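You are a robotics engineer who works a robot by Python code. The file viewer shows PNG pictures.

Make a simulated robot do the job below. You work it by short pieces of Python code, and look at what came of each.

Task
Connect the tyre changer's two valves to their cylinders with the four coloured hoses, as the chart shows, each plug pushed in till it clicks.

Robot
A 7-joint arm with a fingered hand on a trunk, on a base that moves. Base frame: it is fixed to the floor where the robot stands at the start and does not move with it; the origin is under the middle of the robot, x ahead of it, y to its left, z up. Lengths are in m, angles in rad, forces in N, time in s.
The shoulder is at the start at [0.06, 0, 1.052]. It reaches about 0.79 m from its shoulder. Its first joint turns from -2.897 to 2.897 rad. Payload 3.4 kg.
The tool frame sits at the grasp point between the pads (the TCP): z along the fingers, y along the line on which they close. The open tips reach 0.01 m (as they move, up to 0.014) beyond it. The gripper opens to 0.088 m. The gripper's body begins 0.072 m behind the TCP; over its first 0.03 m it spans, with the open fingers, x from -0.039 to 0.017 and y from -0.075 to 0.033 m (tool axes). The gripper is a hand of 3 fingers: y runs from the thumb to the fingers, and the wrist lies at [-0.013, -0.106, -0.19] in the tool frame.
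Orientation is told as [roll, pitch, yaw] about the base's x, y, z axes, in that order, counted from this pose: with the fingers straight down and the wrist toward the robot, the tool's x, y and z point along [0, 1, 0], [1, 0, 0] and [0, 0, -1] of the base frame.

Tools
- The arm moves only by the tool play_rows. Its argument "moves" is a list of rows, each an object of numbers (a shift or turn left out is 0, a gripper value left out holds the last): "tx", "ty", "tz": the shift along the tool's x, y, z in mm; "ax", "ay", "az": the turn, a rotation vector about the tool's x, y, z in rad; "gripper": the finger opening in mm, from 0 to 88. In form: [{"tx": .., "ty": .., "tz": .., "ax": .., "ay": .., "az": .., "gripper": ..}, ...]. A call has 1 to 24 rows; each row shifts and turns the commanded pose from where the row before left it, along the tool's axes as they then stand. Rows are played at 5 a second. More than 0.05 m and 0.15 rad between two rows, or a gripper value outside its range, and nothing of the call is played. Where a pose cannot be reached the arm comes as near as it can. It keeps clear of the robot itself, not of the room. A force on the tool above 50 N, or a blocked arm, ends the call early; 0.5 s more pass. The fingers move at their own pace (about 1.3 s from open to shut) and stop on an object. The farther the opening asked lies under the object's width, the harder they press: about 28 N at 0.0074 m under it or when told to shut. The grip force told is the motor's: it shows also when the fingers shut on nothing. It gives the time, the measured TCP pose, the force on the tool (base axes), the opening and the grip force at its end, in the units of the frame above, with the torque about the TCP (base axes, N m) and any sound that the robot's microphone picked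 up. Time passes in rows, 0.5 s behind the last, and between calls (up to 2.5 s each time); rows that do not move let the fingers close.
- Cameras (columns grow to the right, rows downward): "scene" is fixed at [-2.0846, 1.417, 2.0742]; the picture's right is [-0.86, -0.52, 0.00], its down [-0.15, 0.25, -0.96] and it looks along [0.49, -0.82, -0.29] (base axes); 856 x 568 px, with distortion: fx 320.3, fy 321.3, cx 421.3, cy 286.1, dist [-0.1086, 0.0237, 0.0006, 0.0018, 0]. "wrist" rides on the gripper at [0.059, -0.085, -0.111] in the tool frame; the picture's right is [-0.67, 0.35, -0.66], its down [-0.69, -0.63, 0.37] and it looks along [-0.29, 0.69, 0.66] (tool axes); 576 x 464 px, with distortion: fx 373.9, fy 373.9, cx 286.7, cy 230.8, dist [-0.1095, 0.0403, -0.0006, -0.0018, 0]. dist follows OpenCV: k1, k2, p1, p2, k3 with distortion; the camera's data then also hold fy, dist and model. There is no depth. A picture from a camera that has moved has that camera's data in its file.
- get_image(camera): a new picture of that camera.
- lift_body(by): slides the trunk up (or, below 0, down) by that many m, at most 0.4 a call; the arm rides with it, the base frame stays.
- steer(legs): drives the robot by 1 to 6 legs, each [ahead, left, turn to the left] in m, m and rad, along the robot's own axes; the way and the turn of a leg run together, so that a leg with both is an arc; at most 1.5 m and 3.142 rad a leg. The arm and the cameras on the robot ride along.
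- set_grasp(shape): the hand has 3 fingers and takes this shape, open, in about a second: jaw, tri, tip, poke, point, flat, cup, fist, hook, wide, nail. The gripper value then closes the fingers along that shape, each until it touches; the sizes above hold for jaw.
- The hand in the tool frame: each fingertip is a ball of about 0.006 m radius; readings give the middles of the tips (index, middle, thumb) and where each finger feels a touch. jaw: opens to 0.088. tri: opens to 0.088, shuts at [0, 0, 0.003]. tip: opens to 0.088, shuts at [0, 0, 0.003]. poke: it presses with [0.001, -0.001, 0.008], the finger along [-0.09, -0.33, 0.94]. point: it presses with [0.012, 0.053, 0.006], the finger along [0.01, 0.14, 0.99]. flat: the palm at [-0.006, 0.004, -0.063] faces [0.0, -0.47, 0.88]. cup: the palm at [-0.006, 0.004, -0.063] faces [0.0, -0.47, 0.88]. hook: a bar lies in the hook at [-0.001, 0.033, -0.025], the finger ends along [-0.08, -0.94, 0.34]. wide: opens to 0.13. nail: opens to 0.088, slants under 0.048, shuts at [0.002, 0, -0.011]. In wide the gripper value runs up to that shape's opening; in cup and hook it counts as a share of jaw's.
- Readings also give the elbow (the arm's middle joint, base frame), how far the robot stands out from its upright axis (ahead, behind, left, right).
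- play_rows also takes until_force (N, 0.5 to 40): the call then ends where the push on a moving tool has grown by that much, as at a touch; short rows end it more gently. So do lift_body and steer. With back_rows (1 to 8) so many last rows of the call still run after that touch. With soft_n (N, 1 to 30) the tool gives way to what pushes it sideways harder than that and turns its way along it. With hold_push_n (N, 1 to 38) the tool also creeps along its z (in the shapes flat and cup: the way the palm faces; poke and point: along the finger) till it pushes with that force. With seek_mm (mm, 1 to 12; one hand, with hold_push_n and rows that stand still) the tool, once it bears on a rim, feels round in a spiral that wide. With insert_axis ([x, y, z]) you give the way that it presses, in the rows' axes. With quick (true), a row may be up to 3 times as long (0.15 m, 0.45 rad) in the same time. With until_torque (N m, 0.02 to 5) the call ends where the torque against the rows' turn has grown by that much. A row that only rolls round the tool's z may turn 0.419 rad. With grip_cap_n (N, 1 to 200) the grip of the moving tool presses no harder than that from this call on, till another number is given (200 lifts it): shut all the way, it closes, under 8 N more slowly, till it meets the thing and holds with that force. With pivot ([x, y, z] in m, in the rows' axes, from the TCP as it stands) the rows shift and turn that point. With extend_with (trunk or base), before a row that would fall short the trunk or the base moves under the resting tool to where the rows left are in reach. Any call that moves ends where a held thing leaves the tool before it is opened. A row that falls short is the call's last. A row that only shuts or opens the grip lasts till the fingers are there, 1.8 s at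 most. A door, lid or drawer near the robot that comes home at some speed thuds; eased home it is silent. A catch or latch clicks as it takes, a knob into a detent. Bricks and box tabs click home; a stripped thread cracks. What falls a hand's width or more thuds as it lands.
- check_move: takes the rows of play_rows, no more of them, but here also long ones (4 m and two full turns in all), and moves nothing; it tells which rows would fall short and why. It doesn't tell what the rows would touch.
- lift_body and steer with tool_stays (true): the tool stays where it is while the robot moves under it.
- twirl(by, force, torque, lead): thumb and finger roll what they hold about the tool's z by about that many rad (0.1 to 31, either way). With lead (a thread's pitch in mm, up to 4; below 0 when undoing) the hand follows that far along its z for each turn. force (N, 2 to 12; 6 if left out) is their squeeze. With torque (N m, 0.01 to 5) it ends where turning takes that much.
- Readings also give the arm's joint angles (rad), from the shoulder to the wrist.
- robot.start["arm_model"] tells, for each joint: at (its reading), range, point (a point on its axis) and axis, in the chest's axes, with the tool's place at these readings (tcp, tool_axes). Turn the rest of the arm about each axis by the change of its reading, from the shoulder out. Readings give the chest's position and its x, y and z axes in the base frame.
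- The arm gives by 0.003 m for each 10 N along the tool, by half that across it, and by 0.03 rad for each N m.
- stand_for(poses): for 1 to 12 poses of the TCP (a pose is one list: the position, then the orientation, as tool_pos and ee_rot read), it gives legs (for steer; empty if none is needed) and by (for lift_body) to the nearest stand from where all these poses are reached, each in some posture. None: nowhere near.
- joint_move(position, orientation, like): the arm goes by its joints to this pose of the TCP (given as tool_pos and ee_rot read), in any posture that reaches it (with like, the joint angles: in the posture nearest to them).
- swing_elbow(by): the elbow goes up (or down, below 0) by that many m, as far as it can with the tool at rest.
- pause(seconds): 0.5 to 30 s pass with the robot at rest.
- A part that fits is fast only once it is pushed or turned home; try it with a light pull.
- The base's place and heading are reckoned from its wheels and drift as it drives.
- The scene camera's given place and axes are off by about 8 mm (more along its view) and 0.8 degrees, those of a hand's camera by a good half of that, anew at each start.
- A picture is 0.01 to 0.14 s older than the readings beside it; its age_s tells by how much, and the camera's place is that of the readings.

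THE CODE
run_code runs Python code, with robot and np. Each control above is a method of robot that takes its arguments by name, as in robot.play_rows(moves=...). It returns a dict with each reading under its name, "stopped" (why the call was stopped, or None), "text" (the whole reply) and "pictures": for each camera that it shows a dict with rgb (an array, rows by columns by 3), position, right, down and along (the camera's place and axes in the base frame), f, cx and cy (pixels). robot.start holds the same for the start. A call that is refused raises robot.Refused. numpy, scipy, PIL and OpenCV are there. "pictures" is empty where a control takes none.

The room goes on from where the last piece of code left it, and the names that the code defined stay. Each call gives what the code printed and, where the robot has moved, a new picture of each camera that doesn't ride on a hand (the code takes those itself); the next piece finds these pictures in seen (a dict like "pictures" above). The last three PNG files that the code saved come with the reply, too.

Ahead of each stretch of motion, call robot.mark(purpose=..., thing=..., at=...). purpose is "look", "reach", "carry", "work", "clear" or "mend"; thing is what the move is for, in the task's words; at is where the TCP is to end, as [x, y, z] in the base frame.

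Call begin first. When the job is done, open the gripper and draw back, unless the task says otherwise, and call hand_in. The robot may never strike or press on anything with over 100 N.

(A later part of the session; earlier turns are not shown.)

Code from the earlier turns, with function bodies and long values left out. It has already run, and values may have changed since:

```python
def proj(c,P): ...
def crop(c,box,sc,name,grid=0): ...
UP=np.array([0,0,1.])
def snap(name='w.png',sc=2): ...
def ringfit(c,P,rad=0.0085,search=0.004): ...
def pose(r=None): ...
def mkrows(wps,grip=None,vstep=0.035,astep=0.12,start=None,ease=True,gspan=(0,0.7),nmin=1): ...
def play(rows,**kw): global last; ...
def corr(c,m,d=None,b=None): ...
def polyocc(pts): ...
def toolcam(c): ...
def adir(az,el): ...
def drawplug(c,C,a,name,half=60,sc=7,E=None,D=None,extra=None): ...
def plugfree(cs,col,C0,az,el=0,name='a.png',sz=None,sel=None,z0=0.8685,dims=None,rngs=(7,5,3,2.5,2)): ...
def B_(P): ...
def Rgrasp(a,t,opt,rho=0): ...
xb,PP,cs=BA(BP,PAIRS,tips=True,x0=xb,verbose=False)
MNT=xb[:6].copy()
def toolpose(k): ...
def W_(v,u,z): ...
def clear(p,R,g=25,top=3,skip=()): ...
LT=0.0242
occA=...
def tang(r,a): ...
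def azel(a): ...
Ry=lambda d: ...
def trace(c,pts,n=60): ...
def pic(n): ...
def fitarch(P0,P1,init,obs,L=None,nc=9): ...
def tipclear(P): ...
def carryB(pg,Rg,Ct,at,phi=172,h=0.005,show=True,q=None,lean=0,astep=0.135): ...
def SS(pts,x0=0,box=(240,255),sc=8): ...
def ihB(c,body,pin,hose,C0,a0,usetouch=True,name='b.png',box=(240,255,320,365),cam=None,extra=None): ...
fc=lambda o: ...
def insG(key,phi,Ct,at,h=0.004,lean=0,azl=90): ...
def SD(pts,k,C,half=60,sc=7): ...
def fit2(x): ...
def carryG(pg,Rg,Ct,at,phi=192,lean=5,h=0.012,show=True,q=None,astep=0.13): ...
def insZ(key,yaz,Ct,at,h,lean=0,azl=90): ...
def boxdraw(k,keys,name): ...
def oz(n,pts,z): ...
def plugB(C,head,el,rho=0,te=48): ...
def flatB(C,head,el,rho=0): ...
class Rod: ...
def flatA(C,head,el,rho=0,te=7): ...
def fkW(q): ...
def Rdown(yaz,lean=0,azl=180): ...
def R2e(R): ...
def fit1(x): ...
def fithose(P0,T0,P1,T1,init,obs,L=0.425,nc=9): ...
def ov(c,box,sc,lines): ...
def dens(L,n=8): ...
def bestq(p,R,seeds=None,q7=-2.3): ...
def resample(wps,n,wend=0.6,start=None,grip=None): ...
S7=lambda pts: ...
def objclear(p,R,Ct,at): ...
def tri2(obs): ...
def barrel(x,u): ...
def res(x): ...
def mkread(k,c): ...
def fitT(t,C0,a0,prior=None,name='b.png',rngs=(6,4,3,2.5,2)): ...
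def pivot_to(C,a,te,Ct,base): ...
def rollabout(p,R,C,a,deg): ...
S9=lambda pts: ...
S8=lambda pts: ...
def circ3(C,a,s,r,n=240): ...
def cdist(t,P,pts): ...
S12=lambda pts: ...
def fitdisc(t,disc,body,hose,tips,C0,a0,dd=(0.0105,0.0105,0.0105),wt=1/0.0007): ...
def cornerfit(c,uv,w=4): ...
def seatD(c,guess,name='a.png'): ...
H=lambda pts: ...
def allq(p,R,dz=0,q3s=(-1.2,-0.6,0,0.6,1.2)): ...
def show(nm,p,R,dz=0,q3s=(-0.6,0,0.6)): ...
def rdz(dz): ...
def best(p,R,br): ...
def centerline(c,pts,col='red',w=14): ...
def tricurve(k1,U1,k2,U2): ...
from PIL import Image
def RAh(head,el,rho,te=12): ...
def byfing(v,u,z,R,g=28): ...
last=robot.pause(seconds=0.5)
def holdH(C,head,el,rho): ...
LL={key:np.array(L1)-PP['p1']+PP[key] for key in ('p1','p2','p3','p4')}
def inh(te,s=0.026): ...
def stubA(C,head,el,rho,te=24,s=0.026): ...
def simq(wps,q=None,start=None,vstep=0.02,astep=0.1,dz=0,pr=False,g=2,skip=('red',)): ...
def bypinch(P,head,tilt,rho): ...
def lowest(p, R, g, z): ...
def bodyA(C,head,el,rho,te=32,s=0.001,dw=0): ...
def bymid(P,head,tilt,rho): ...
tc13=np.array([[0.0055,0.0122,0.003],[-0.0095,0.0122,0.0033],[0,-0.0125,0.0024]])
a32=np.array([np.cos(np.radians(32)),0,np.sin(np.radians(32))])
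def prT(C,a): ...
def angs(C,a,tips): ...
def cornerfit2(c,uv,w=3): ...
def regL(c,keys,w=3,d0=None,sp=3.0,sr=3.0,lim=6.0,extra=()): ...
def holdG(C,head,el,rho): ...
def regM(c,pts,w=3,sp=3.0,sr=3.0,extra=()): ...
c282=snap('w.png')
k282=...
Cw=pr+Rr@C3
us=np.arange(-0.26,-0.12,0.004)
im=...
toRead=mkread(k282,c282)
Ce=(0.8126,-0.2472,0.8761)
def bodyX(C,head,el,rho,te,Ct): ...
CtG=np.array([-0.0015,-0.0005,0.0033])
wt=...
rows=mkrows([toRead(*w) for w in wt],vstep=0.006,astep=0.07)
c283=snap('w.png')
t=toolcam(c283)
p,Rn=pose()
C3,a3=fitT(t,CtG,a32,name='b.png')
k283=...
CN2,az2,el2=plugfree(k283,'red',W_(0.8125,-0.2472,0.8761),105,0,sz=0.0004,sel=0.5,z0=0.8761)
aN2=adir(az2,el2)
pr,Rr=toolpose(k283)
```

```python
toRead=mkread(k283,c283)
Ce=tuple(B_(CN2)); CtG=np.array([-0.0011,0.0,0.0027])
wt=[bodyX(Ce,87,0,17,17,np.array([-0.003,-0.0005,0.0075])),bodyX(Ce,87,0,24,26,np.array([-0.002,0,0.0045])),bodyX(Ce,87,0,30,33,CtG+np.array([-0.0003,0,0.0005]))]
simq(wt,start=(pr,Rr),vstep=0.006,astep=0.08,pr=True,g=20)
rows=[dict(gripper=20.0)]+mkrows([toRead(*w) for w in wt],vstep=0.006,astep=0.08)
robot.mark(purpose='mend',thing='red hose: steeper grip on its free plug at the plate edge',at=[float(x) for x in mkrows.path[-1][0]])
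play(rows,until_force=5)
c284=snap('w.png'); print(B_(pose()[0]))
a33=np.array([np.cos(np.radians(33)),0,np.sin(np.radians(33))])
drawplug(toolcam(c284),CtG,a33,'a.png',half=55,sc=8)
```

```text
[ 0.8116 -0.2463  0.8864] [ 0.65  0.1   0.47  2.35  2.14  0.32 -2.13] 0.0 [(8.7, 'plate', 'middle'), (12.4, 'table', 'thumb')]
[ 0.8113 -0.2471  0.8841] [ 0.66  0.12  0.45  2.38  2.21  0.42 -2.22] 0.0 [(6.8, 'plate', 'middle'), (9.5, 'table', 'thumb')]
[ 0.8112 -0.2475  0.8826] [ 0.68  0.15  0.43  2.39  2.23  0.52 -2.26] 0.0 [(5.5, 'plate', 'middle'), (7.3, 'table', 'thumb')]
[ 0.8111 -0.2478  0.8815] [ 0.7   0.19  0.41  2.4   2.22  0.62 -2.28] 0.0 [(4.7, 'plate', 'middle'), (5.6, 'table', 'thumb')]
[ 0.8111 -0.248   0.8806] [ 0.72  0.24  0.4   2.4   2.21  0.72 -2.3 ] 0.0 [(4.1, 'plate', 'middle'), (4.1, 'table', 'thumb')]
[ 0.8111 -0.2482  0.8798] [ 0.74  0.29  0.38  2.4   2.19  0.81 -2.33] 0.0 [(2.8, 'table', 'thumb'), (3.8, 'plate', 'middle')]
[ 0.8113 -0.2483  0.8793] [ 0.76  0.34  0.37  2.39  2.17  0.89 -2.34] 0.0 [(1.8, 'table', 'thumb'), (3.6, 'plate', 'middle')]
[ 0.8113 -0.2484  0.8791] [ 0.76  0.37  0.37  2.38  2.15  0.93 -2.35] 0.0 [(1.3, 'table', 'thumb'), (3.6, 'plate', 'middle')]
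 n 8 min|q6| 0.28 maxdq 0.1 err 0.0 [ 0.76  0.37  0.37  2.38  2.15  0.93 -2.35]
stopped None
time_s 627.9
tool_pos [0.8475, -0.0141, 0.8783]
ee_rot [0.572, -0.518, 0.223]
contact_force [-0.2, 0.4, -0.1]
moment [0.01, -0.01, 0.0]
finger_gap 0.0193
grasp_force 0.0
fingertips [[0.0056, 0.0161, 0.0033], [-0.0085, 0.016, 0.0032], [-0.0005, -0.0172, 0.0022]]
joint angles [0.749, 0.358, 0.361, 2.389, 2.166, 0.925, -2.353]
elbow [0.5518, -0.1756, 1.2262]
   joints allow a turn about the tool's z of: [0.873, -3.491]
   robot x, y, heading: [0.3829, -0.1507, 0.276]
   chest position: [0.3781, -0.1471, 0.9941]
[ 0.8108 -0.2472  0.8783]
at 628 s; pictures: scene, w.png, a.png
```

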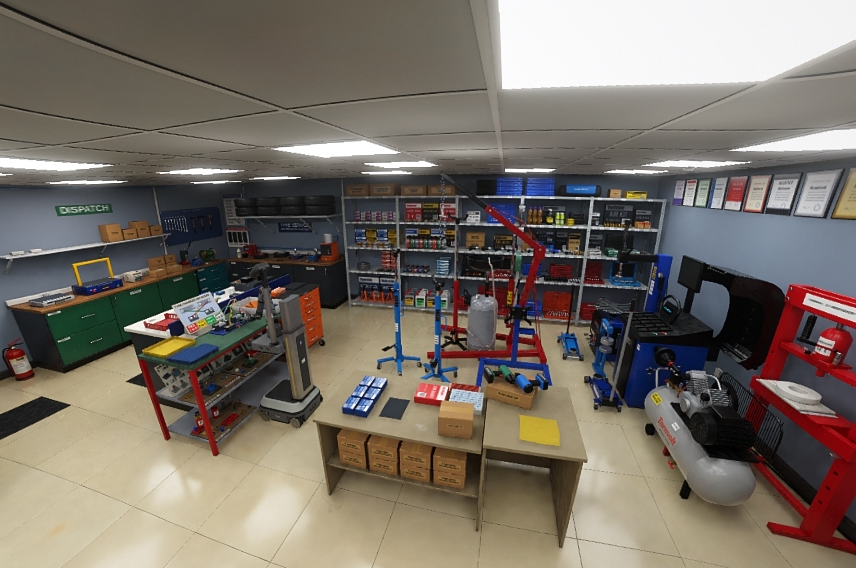

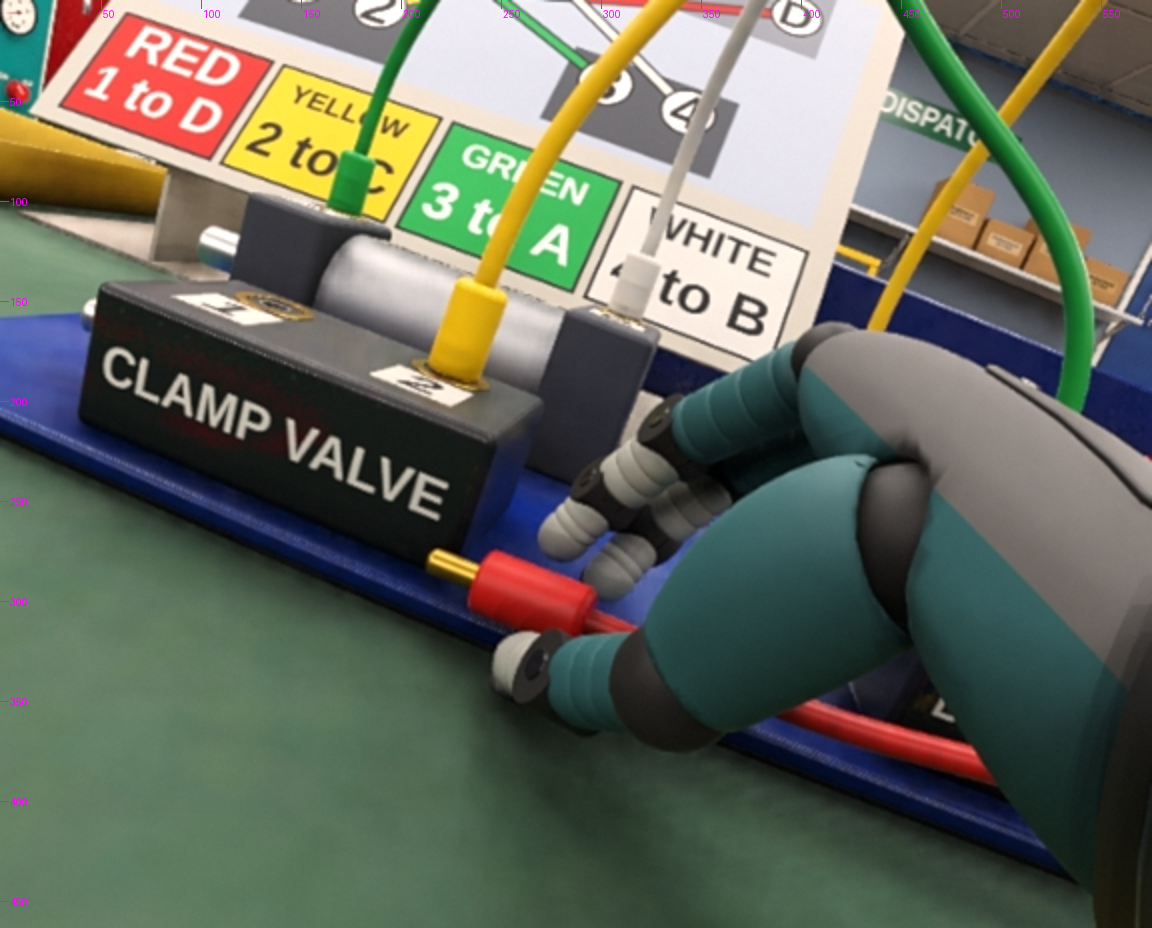

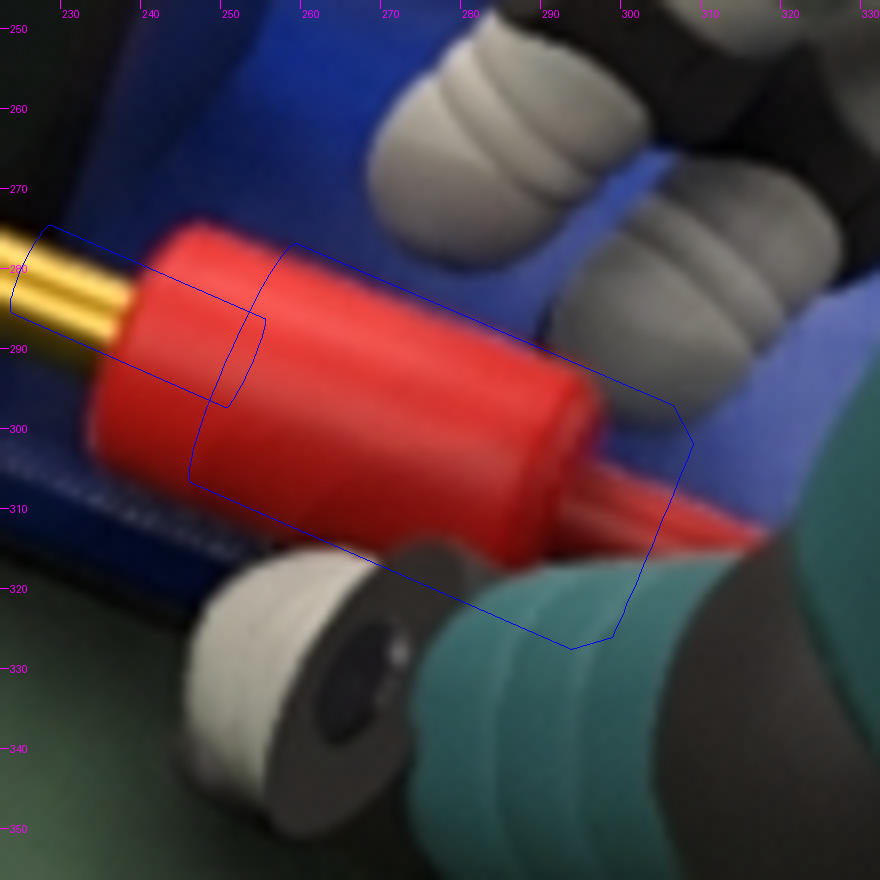

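```python
k284=regM(c284,{('p1',0):(172,295),('p1',2):(284,322),('p1',3):(246,325),('p2',0):(371,373),('p2',2):(473,396),('p2',3):(447,406),('p2',1):(403,365)},w=2)
occ284=polyocc([(245,325),(252,315),(264,313),(276,312),(286,317),(320,313),(320,400),(240,400)]); k284['occ']=occ284
Ca,aza,ela=plugfree(k284,'red',CN2+0.005*aN2,101,0,name=None); print(B_(Ca),aza-16,ela)
CN3,az3,el3=plugfree(k284,'red',CN2+0.005*aN2,101,0,sz=0.0004,sel=1,z0=0.8761); aN3=adir(az3,el3)
print(B_(CN3),az3-16,el3,B_(CN3+LT*aN3))
pr,Rr=toolpose(k284); print([B_(pr+Rr@np.array(f)) for f in last['fingertips']]); C3,a3=Rr.T@(CN3-pr),Rr.T@aN3; print((C3*1e3).round(1),a3.round(3)); upT=Rr.T@UP
angs(C3,a3,last['fingertips']); angs(C3,a3,tc13)
print((Rr.T@(Ca-pr)*1e3).round(1))
```

```text
d [ 0.8 -1.2  0.2  0.5  0.1 -1.5] res [-0.9 -0.4  2.2  0.3  0.3 -0.  -1.1  0.1  0.6 -0.1 -0.1 -0.1 -0.8  0.3] tool-read [ 1.  -1.2  0.7]
plug [ 0.8462 -0.0102  0.8772] az 95.5 el -5.6 err 0.116 []
[ 0.8106 -0.243   0.8772] 79.53225714552102 -5.636246653486337
plug [ 0.8487 -0.0098  0.8761] az 107.4 el -0.2 err 0.223 []
[ 0.8131 -0.2433  0.8761] 91.3878176403783 -0.24912828596861883 [ 0.8126 -0.2191  0.876 ]
[array([ 0.826 , -0.2427,  0.8872]), array([ 0.8289, -0.2548,  0.8806]), array([ 0.7979, -0.2468,  0.8686])]
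[ 2.6 -0.5  5.4] [ 0.858 -0.073  0.509]
index s 0.3 y 16.7 w 3.3 h 11.2
middle s -11.9 y 15.7 w -3.8 h 4.6
thumb s -3.1 y -17.0 w 1.1 h -7.4
index s 0.3 y 12.8 w 3.5 h 9.4
middle s -12.4 y 11.8 w -4.4 h 2.1
thumb s -2.9 y -12.2 w 1.2 h -5.0
[ 4.  -2.2  3.6]
at 628 s; pictures: a.png
```

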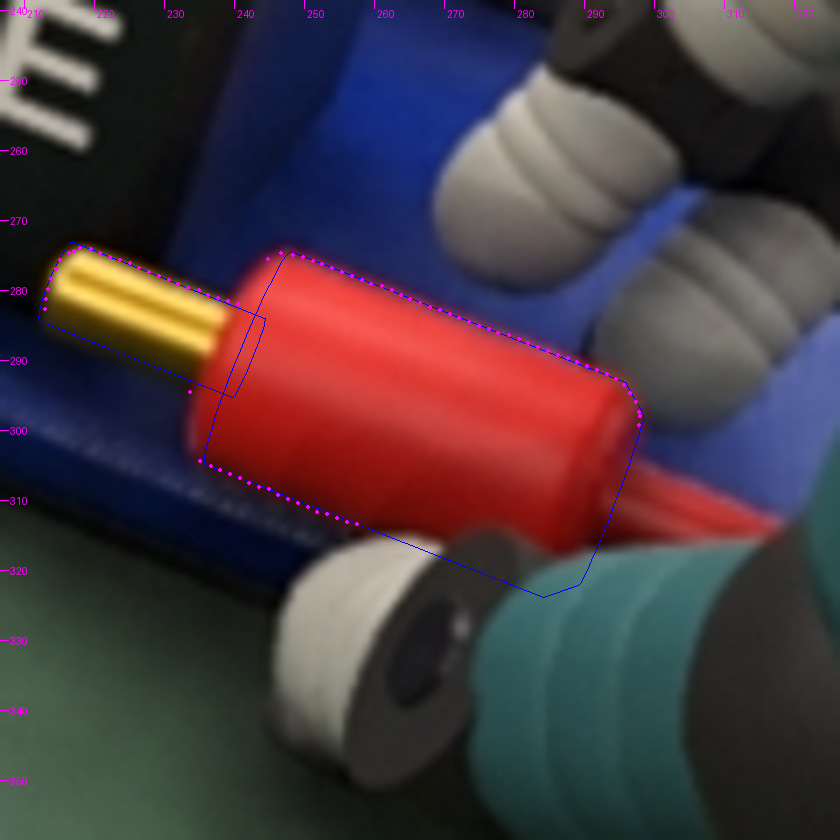

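```python
toRead=mkread(k284,c284)
aA=adir(aza,ela)
w=bodyX(B_(Ca)+np.array([0.0003,0,-0.0002]),81,-4.5,28,33,CtG)
print(fc(clear(*w,19,4,('red',))),B_(w[0]-pr)*1e3)
rows=mkrows([toRead(*w)],vstep=0.003,astep=0.05); print(len(rows))
robot.mark(purpose='mend',thing='red hose: steeper grip on its free plug at the plate edge',at=[float(x) for x in mkrows.path[-1][0]])
play(rows,until_force=4)
c285=snap(None); print(B_(pose()[0]))
t=toolcam(c285); t['occ']=occ284; upT=pose()[1].T@UP
drawplug(t,CtG,a33,'a.png',half=55,sc=8)
C3,a3=fitT(t,CtG,a33,name='b.png'); angs(C3,a3,tc13); print(azel(pose()[1]@a3))
```

```text
[(2.4, 'table', 'thumb'), (3.8, 'plate', 'middle'), (10.9, 'V12', 'index'), (32.0, 'sp34', 'middle')] [-2.2  5.3  0.5]
5
stopped None
time_s 629.4
tool_pos [0.8438, -0.0095, 0.8789]
ee_rot [0.492, -0.487, 0.168]
contact_force [-0.6, -0.1, -0.5]
moment [0.0, 0.0, 0.02]
finger_gap 0.0192
grasp_force 0.0
fingertips [[0.0056, 0.0161, 0.0033], [-0.0085, 0.016, 0.0032], [0.0, -0.0162, 0.0023]]
joint angles [0.689, 0.264, 0.384, 2.463, 2.374, 0.826, -2.443]
elbow [0.5323, -0.158, 1.2357]
   joints allow a turn about the tool's z of: [0.349, -3.665]
   robot x, y, heading: [0.3829, -0.1507, 0.276]
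   chest position: [0.378, -0.147, 0.9941]
[ 0.8085 -0.2417  0.8789]
C [-0.6  0.3  2.3] a [0.81  0.023 0.586] te 35.9 err 0.161
index s 5.6 y 11.8 w 3.0 h 7.6
middle s -6.4 y 12.0 w -6.0 h 1.1
thumb s 0.2 y -12.8 w 0.3 h -5.8
(79, -6)
at 629 s; pictures: scene, a.png, b.png
```

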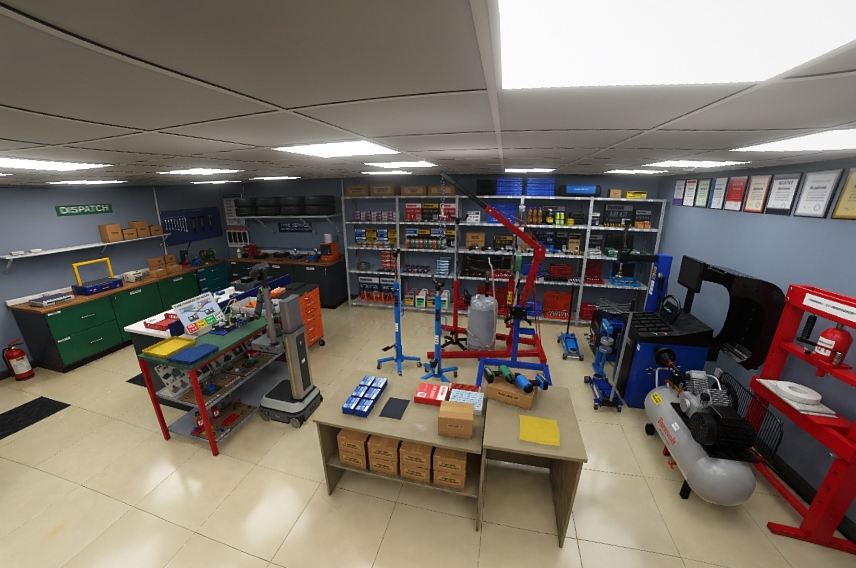

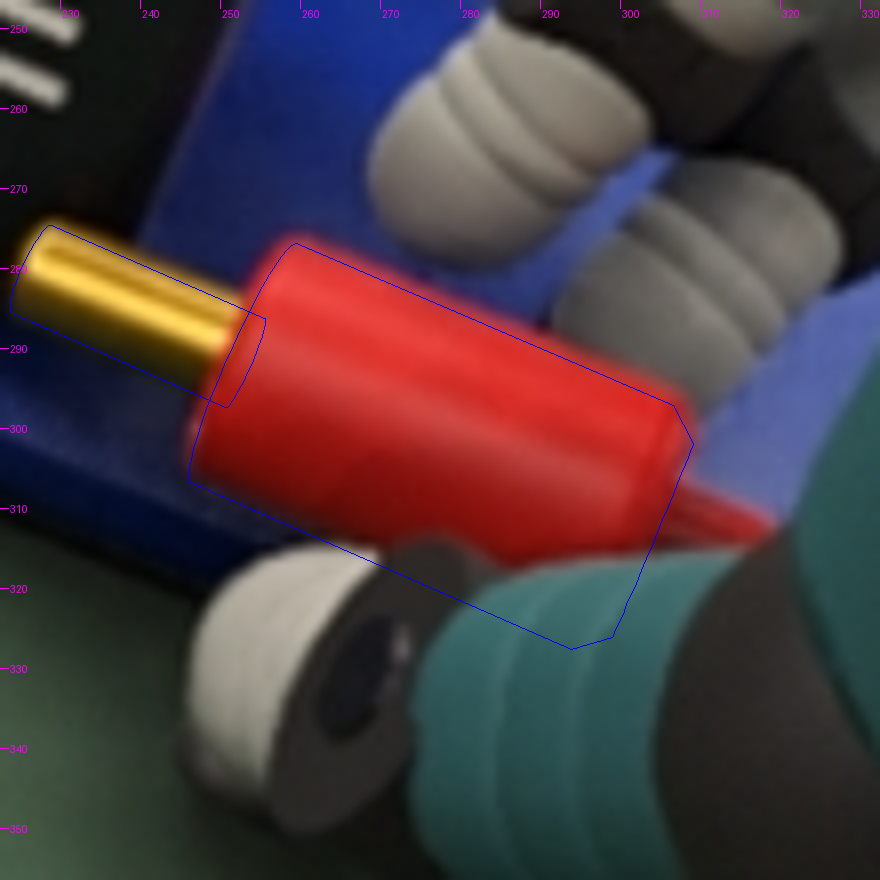

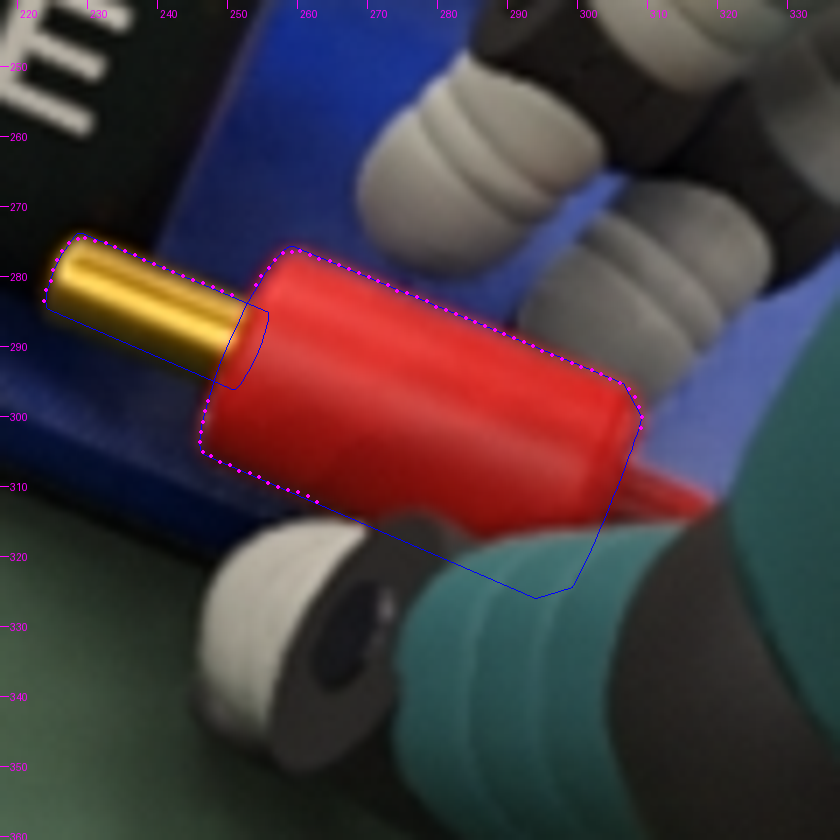

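```python
CtH,atH=C3,a3
pr,Rr=pose(); off=np.array(toolpose(k284)[0]-pose(c284['r'])[0]); pr=pr+off
def carry(phi,r2=3,r3=-8,r4=-8,hh=0.012,zt=1.015):
    h5=insG('p1',phi,CtH,atH,h=0.062); h5=(h5[0]+W_(-0.018,0.002,0),h5[1])
    return [holdG((0.803,-0.246,0.895),84,-6,20),holdG((0.782,-0.243,0.94),90,-12,r2),holdG((0.775,-0.225,zt-0.03),98,-35,r3),holdG((0.795,-0.175,zt),phi-8,-66,r4),h5,insG('p1',phi,CtH,atH,h=hh)]
for phi in (105,115,125):
    for r2,r3,r4 in ((3,-8,-8),(-3,-12,-8)):
        print(phi,r2,r3,r4,end=''); wc=carry(phi,r2,r3,r4); simq(wc,start=(pr,Rr),vstep=0.025,astep=0.11)
wc=carry(115,-3,-12,-8); q=simq(wc,start=(pr,Rr),vstep=0.025,astep=0.11,pr=True,g=8)
rows=mkrows([(p_-off,R_) for p_,R_ in wc],vstep=0.025,astep=0.11); print(len(rows)); print(robot.check_move(moves=rows[:24])['text'])
```

```text
105 3 -8 -8 n 22 min|q6| 0.6 maxdq 0.37 err 0.0 [ 0.22  0.58  0.96  1.84 -1.7   1.29  0.87]
105 -3 -12 -8 n 23 min|q6| 0.58 maxdq 0.35 err 0.0 [ 0.14  0.53  0.86  1.84 -1.65  1.24  0.87]
115 3 -8 -8 n 23 min|q6| 0.6 maxdq 0.35 err 0.0 [ 0.37  0.5   1.05  1.97 -1.77  1.11  0.85]
115 -3 -12 -8 n 24 min|q6| 0.58 maxdq 0.34 err 0.0 [ 0.28  0.44  0.94  1.97 -1.73  1.05  0.86]
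125 3 -8 -8 n 23 min|q6| 0.1 maxdq 0.36 err 0.0 [ 1.48 -0.65  1.77  2.09 -0.93  0.1   0.56]
125 -3 -12 -8 n 24 min|q6| 0.58 maxdq 0.35 err 0.0 [ 0.51  0.39  1.1   2.09 -1.85  0.89  0.85]
[ 0.8073 -0.2444  0.8846] [ 0.71  0.23  0.39  2.44  2.27  0.77 -2.33] 0.0 [(5.7, 'plate', 'middle'), (10.4, 'table', 'thumb')]
[ 0.8031 -0.2464  0.894 ] [ 0.74  0.17  0.4   2.4   2.05  0.7  -2.09] 0.0 [(14.2, 'V12', 'index'), (14.2, 'plate', 'middle')]
[ 0.7983 -0.2464  0.9053] [ 0.75  0.1   0.41  2.35  1.8   0.62 -1.79] 0.0 [(16.1, 'V12', 'index'), (24.4, 'plate', 'middle')]
[ 0.7928 -0.2457  0.9167] [ 0.74  0.05  0.42  2.3   1.5   0.58 -1.45] 0.0 [(21.1, 'green', 'palm'), (21.7, 'V12', 'index')]
[ 0.7874 -0.2448  0.9281] [ 0.73  0.01  0.42  2.24  1.2   0.59 -1.11] 0.0 [(14.5, 'green', 'palm'), (30.3, 'V12', 'index')]
[ 0.7828 -0.2437  0.9393] [ 0.72  0.    0.43  2.16  0.93  0.65 -0.82] 0.0 [(8.7, 'green', 'palm'), (39.6, 'V12', 'index')]
[ 0.7794 -0.242   0.9506] [ 0.69 -0.03  0.45  2.11  0.73  0.67 -0.63] 0.0 [(5.7, 'green', 'palm'), (39.5, 'yellow', 'index')]
[ 0.7767 -0.2381  0.9625] [ 0.67 -0.07  0.48  2.08  0.54  0.69 -0.46] 0.0 [(6.6, 'green', 'palm'), (33.9, 'yellow', 'indexP')]
[ 0.7749 -0.2328  0.9738] [ 0.66 -0.09  0.54  2.03  0.36  0.73 -0.3 ] 0.0 [(7.1, 'green', 'middleP'), (26.8, 'yellow', 'indexP')]
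[ 0.7746 -0.2271  0.9836] [ 0.65 -0.09  0.6   1.98  0.19  0.77 -0.16] 0.0 [(6.4, 'green', 'middleP'), (20.1, 'yellow', 'palm')]
[ 0.776  -0.2214  0.9911] [ 0.63 -0.09  0.65  1.95  0.05  0.79 -0.06] 0.0 [(7.8, 'green', 'middleP'), (16.2, 'yellow', 'palm')]
[ 0.7786 -0.2135  0.9983] [ 0.62 -0.11  0.7   1.94 -0.07  0.79  0.01] 0.0 [(11.8, 'green', 'middleP'), (18.9, 'yellow', 'middleP')]
[ 0.782  -0.204   1.0052] [ 0.61 -0.11  0.76  1.93 -0.21  0.79  0.1 ] 0.0 [(16.3, 'yellow', 'middle'), (16.4, 'green', 'middleP')]
[ 0.7859 -0.1938  1.0109] [ 0.6  -0.1   0.83  1.91 -0.35  0.81  0.19] 0.0 [(20.3, 'yellow', 'middle'), (23.1, 'green', 'middleP')]
[ 0.79   -0.1836  1.015 ] [ 0.59 -0.08  0.9   1.9  -0.51  0.83  0.29] 0.0 [(29.3, 'yellow', 'middle'), (29.6, 'green', 'middleP')]
[ 0.794  -0.1745  1.0167] [ 0.57 -0.04  0.97  1.9  -0.68  0.87  0.38] 0.0 [(35.6, 'green', 'middleP'), (37.2, 'yellow', 'middle')]
[ 0.7993 -0.1664  1.0158] [ 0.55 -0.01  1.02  1.91 -0.83  0.88  0.46] 0.0 [(40.9, 'green', 'middle'), (41.9, 'yellow', 'middle')]
[ 0.8076 -0.1583  1.0126] [ 0.52  0.05  1.05  1.92 -1.01  0.9   0.54] 0.0 [(44.1, 'yellow', 'middle'), (45.1, 'green', 'middle')]
[ 0.8176 -0.1514  1.0073] [ 0.47  0.13  1.07  1.93 -1.19  0.94  0.61] 0.0 [(46.6, 'yellow', 'middle'), (47.9, 'green', 'middle')]
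[ 0.8277 -0.1465  1.0003] [ 0.42  0.2   1.05  1.95 -1.36  0.97  0.67] 0.0 [(49.4, 'yellow', 'middle'), (50.2, 'green', 'middle')]
[ 0.8364 -0.1445  0.992 ] [ 0.37  0.25  1.02  1.97 -1.52  1.    0.72] 0.0 [(50.9, 'yellow', 'middle'), (51.6, 'green', 'middle')]
[ 0.8442 -0.1448  0.9757] [ 0.33  0.32  1.    1.97 -1.6   1.02  0.77] 0.0 [(47.4, 'yellow', 'thumb'), (53.4, 'green', 'middle')]
[ 0.8511 -0.1457  0.9541] [ 0.3   0.4   0.96  1.97 -1.68  1.04  0.83] 0.0 [(37.8, 'V12', 'index'), (42.7, 'yellow', 'thumb')]
[ 0.8546 -0.1465  0.9418] [ 0.28  0.44  0.94  1.97 -1.73  1.05  0.86] 0.0 [(25.4, 'V12', 'index'), (33.5, 'cylAB', 'index')]
 n 24 min|q6| 0.58 maxdq 0.34 err 0.0 [ 0.28  0.44  0.94  1.97 -1.73  1.05  0.86]
24
every row is in reach
fingertips at the last pose, as now bent (base frame): [[0.873, 0.106, 0.933], [0.879, 0.1, 0.945], [0.85, 0.084, 0.939]]
at 629 s; pictures: scene
```

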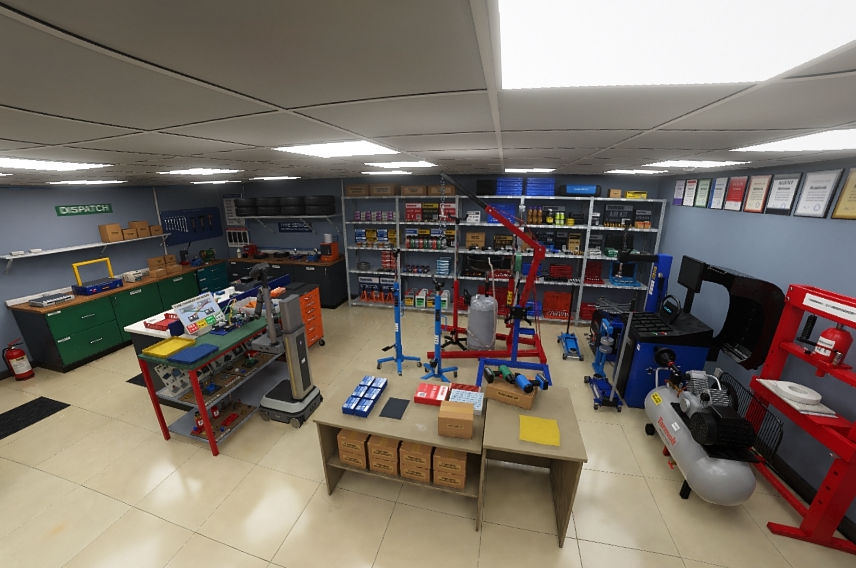

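```python
robot.mark(purpose='reach',thing='red hose: second plug',at=[float(x) for x in pose()[0]])
play([dict(gripper=0.0),{}],grip_cap_n=22)
c286=snap('w.png')
t=toolcam(c286); t['occ']=occA; upT=pose()[1].T@UP
C4,a4=fitT(t,C3,a3,name='b.png'); angs(C4,a4,last['fingertips']); print(azel(pose()[1]@a4)); print(tang(last,a4))
```

```text
stopped None
time_s 630.8
tool_pos [0.8422, -0.0093, 0.8798]
ee_rot [0.494, -0.487, 0.171]
contact_force [0.3, 1.2, 2.4]
moment [0.02, 0.0, 0.0]
finger_gap 0.0063
grasp_force 21.8
fingertips [[0.0074, 0.0095, 0.0039], [-0.0078, 0.0109, 0.0037], [-0.0007, -0.01, 0.0016]]
joint angles [0.689, 0.262, 0.386, 2.463, 2.372, 0.827, -2.442]
elbow [0.5323, -0.158, 1.2357]
   mean force: [0.08, 0.17, 0.79]
   touch: [[0.0063, 0.0056, 0.0046], [-0.008, 0.0067, 0.0022], [-0.0014, -0.006, 0.0013]]
   joints allow a turn about the tool's z of: [0.349, -3.665]
   robot x, y, heading: [0.3829, -0.1507, 0.276]
   chest position: [0.3779, -0.1469, 0.9941]
C [-0.2  0.2  1.4] a [ 0.763 -0.12   0.635] te 39.7 err 0.26
index s 6.3 y 10.2 w 3.0 h 5.6
middle s -5.6 y 10.1 w -6.6 h 0.1
thumb s 1.0 y -10.1 w -0.4 h -5.1
(85, -13)
[-18, 14, -3]
at 631 s; pictures: scene, w.png, b.png
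```

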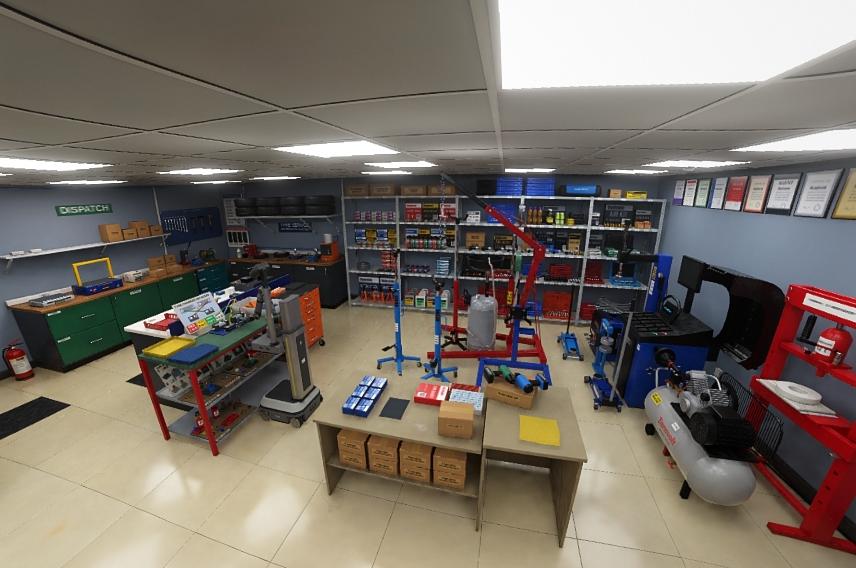

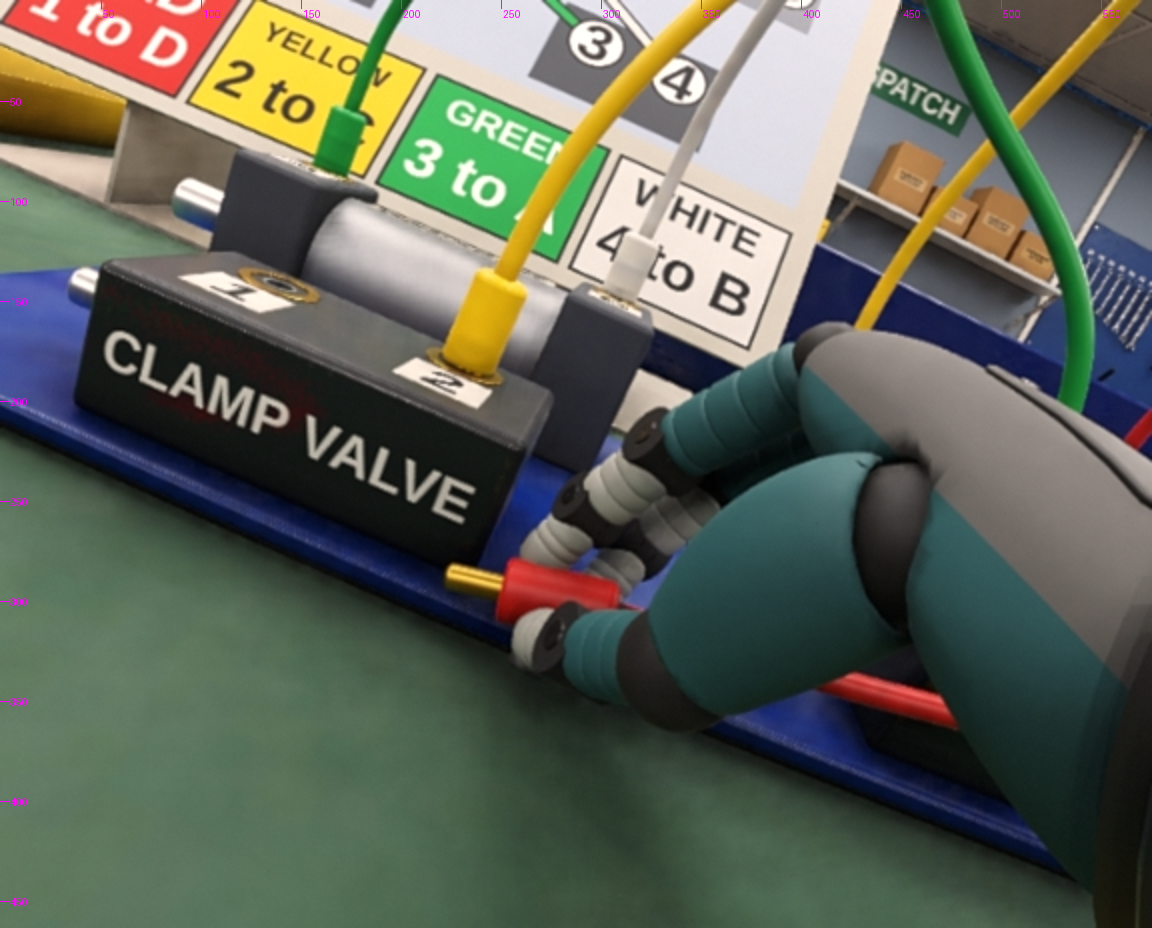

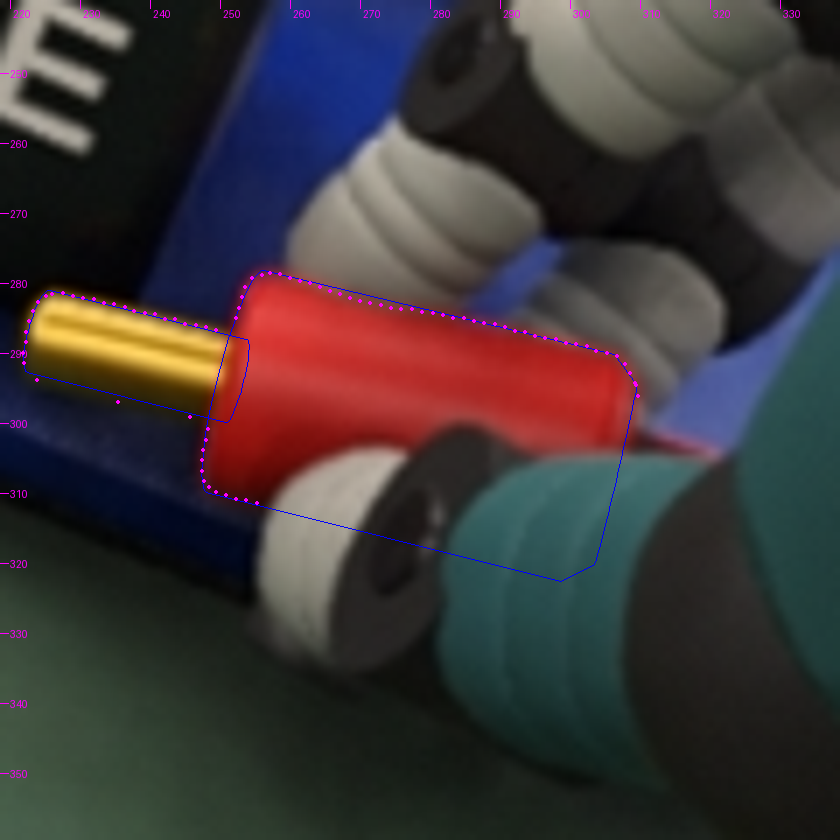

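```python
CtH,atH=C4,a4
pr,Rr=pose(); pr=pr+off
def carry(phi,zt=1.02):
    h5=insG('p1',phi,CtH,atH,h=0.062); h5=(h5[0]+W_(-0.018,0.002,0),h5[1])
    return [holdG((0.801,-0.246,0.896),88,-11,20),holdG((0.776,-0.242,0.94),94,-17,-3),holdG((0.769,-0.224,zt-0.03),102,-39,-12),holdG((0.792,-0.175,zt),phi-6,-68,-8),h5]
wc=carry(113); q=simq(wc,start=(pr,Rr),vstep=0.025,astep=0.11,g=8)
print(min(clear(p_,R_,8,1,('red','table','plate'))[0] for p_,R_ in mkrows.path))
rows=mkrows([(p_-off,R_) for p_,R_ in wc],vstep=0.025,astep=0.11); print(len(rows))
robot.mark(purpose='carry',thing='red hose: second plug to valve port 1',at=[float(x) for x in mkrows.path[-1][0]])
play(rows)
c287=snap('w.png')
t=toolcam(c287); t['occ']=occA; upT=pose()[1].T@UP
C5,a5=fitT(t,C4,a4,name='b.png'); angs(C5,a5,last['fingertips']); print(azel(pose()[1]@a5)); print(tang(last,a5))
```

```text
n 20 min|q6| 0.29 maxdq 0.37 err 0.0 [ 1.3  -0.72  1.56  2.04 -0.37  0.29  0.24]
(np.float64(12.0), 'V12', 'index')
20
stopped None
time_s 635.5
tool_pos [0.8473, 0.0932, 0.9879]
ee_rot [-0.879, -0.119, 0.678]
contact_force [1.0, 0.2, -0.1]
moment [-0.03, 0.0, -0.01]
finger_gap 0.0057
grasp_force 22.3
fingertips [[0.0058, 0.0094, 0.0043], [-0.0087, 0.0084, 0.0025], [0.0025, -0.0108, 0.0019]]
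joint angles [1.319, -0.747, 1.573, 2.039, -0.307, 0.276, 0.204]
elbow [0.3767, 0.0398, 1.1866]
   touch: [[0.0052, 0.006, 0.0037], [-0.0071, 0.0052, 0.0003], [0.0027, -0.0056, 0.0019]]
   joints allow a turn about the tool's z of: [2.793, -2.618]
   robot x, y, heading: [0.3829, -0.1507, 0.276]
   chest position: [0.3774, -0.1467, 0.9941]
C [0.  0.  2.9] a [ 0.732 -0.109  0.672] te 42.6 err 0.33
index s 4.2 y 9.9 w 2.8 h -4.2
middle s -7.5 y 7.6 w -5.6 h 7.9
thumb s 2.3 y -10.7 w 2.4 h -2.6
(-56, -87)
[1, 40, 1]
at 636 s; pictures: scene, w.png, b.png
```

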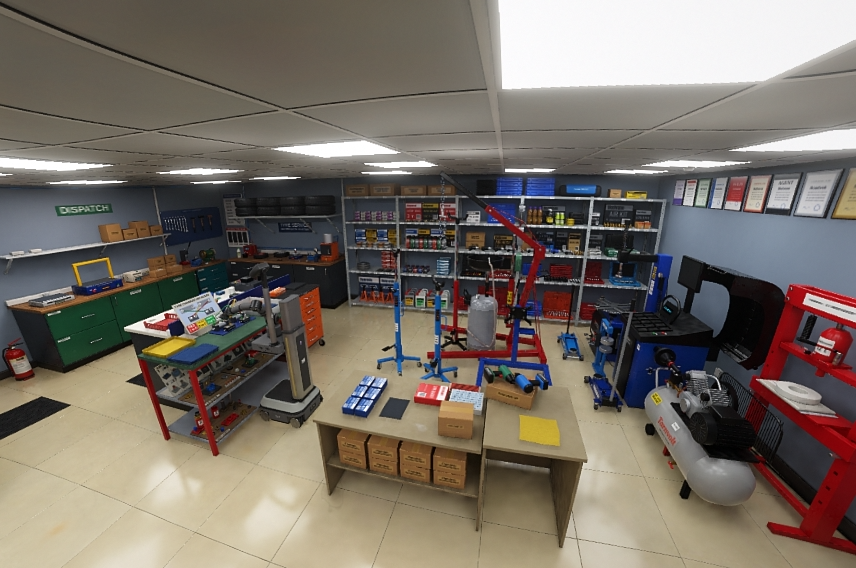

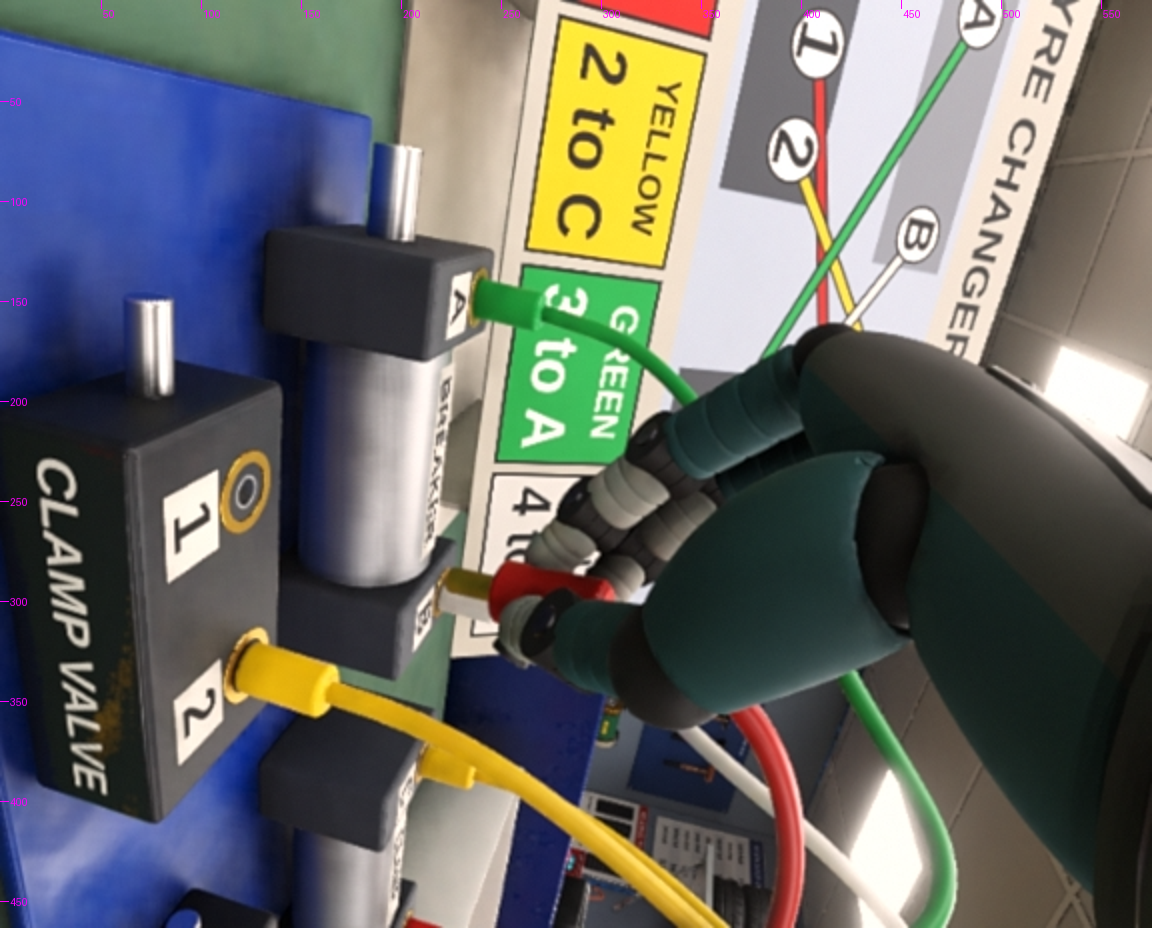

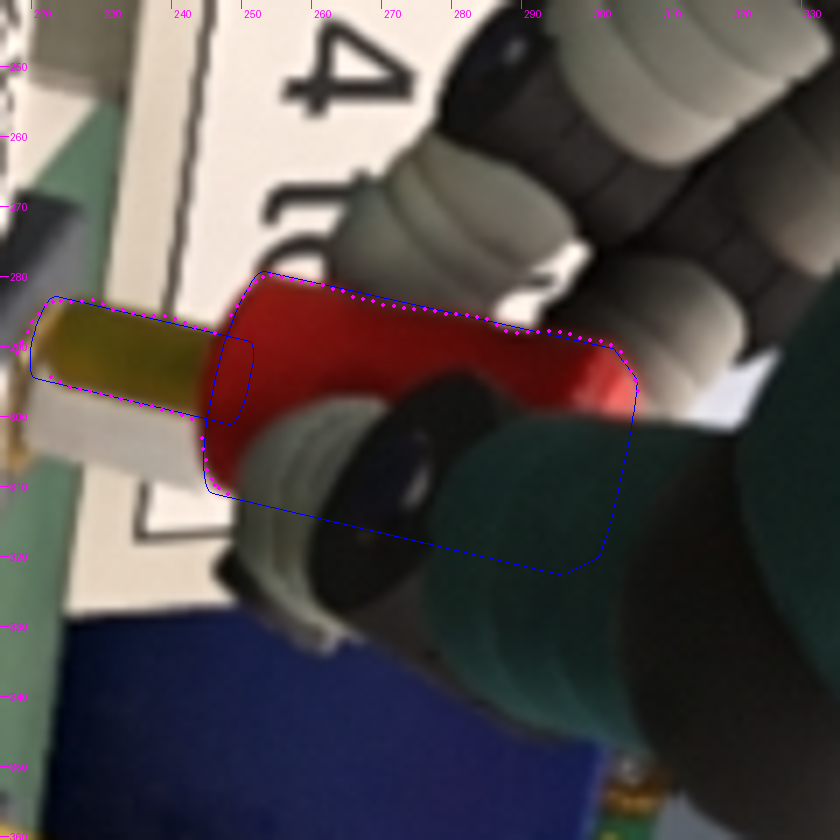

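```python
k=corr(c287,MNT); print((proj(k,LL['p1'])*2).round(0).tolist(),(proj(k,LL['p2'])*2).round(0).tolist())
pts={('p1',0):(164,490),('p1',1):(218,455),('p1',2):(219,546),('p1',3):(167,584),('p2',0):(173,691),('p2',1):(221,660),('p2',2):(223,729),('p2',3):(178,769)}
k287=regM(c287,pts)
uv,rr,sc_=ringfit(k287,PP['p1']+[0,0,0.0005]); print('ring',uv,rr,proj(k287,PP['p1']+[0,0,0.0005]))
occ5=polyocc([(249,312),(252,303),(260,297),(271,296),(280,292),(290,298),(320,300),(330,275),(360,240),(576,240),(576,464),(300,464),(290,345),(246,335)])
t=toolcam(c287); t['occ']=occ5
def prF(r,sig=0.4):
    T=np.array(r['fingertips'])
    def f(C,a):
        d=T-C; e=np.linalg.norm(d-np.outer(d@a,a),axis=1)*1e3; return np.r_[(e[2]-(e[0]+e[1])/2-0.2)/(2*sig),(e[0]-e[1])/1.0]
    return f
C5,a5=fitT(t,C5,a5,prior=prF(last),name='b.png'); angs(C5,a5,last['fingertips'])
pr,Rr=toolpose(k287); print('tip',B_(pr+Rr@(C5+LT*a5)-PP['p1'])*1e3,azel(Rr@a5))
for phi in (100,106,113):
    simq([insG('p1',phi,C5,a5,h=0.02),insG('p1',phi,C5,a5,h=0.004),insG('p1',phi,C5,a5,h=-0.0125)],start=(pr,Rr),vstep=0.008); print(fc(clear(*insG('p1',phi,C5,a5,h=-0.012),7,3,('red',))))
```

```text
[[159.0, 503.0], [213.0, 472.0], [214.0, 550.0], [163.0, 587.0]] [[170.0, 703.0], [217.0, 658.0], [219.0, 720.0], [174.0, 767.0]]
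d [ 4.9 -4.9 -3.9  1.   0.4  6.1] res [-1.   1.4  0.7  5.   0.9 -4.3 -1.  -3.   0.2  8.   1.4 -2.9  0.2 -7.8 -1.1  2.4] tool-read [ 3.1 -6.2 -3.5]
ring [122.71554301 245.4498549 ] 8.589627752850038 [124.57919296 242.10800213]
C [ 0.2 -0.3  2.4] a [ 0.726 -0.1    0.68 ] te 43.1 err 0.322
index s 4.4 y 10.2 w 2.4 h -4.3
middle s -7.3 y 8.0 w -6.2 h 7.8
thumb s 2.4 y -10.3 w 1.9 h -2.7
tip [-11.   -4.5  53.9] (-48, -86)
 n 11 min|q6| 0.27 maxdq 0.05 err 0.0 [ 1.58 -0.93  1.82  1.88 -0.17  0.41  0.37]
[(3.6, 'V12', 'index'), (20.3, 'cylAB', 'index'), (26.0, 'sp12', 'index')]
 n 11 min|q6| 0.26 maxdq 0.05 err 0.0 [ 1.55 -0.89  1.8   1.96 -0.2   0.28  0.32]
[(3.6, 'V12', 'index'), (23.3, 'cylAB', 'index'), (25.2, 'sp12', 'index')]
 n 11 min|q6| 0.13 maxdq 0.04 err 0.0 [ 1.52 -0.83  1.78  2.04 -0.24  0.13  0.27]
[(3.6, 'V12', 'index'), (24.3, 'sp12', 'index'), (27.2, 'cylAB', 'index')]
at 636 s; pictures: b.png
```

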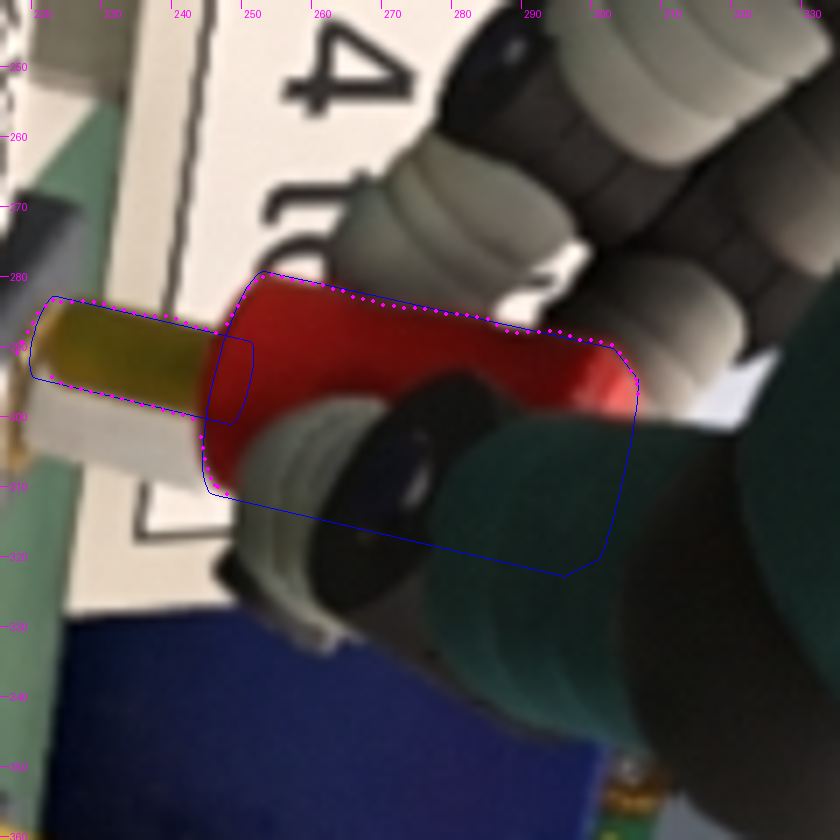

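```python
im1=crop(c287,(65,215,150,305),9,None,10); im2=crop(c287,(65,305,150,395),9,None,10)
M=Image.new('RGB',(1530,810)); M.paste(im1,(0,0)); M.paste(im2,(765,0)); M.save('a.png')
```

```text
at 636 s; pictures: a.png
```

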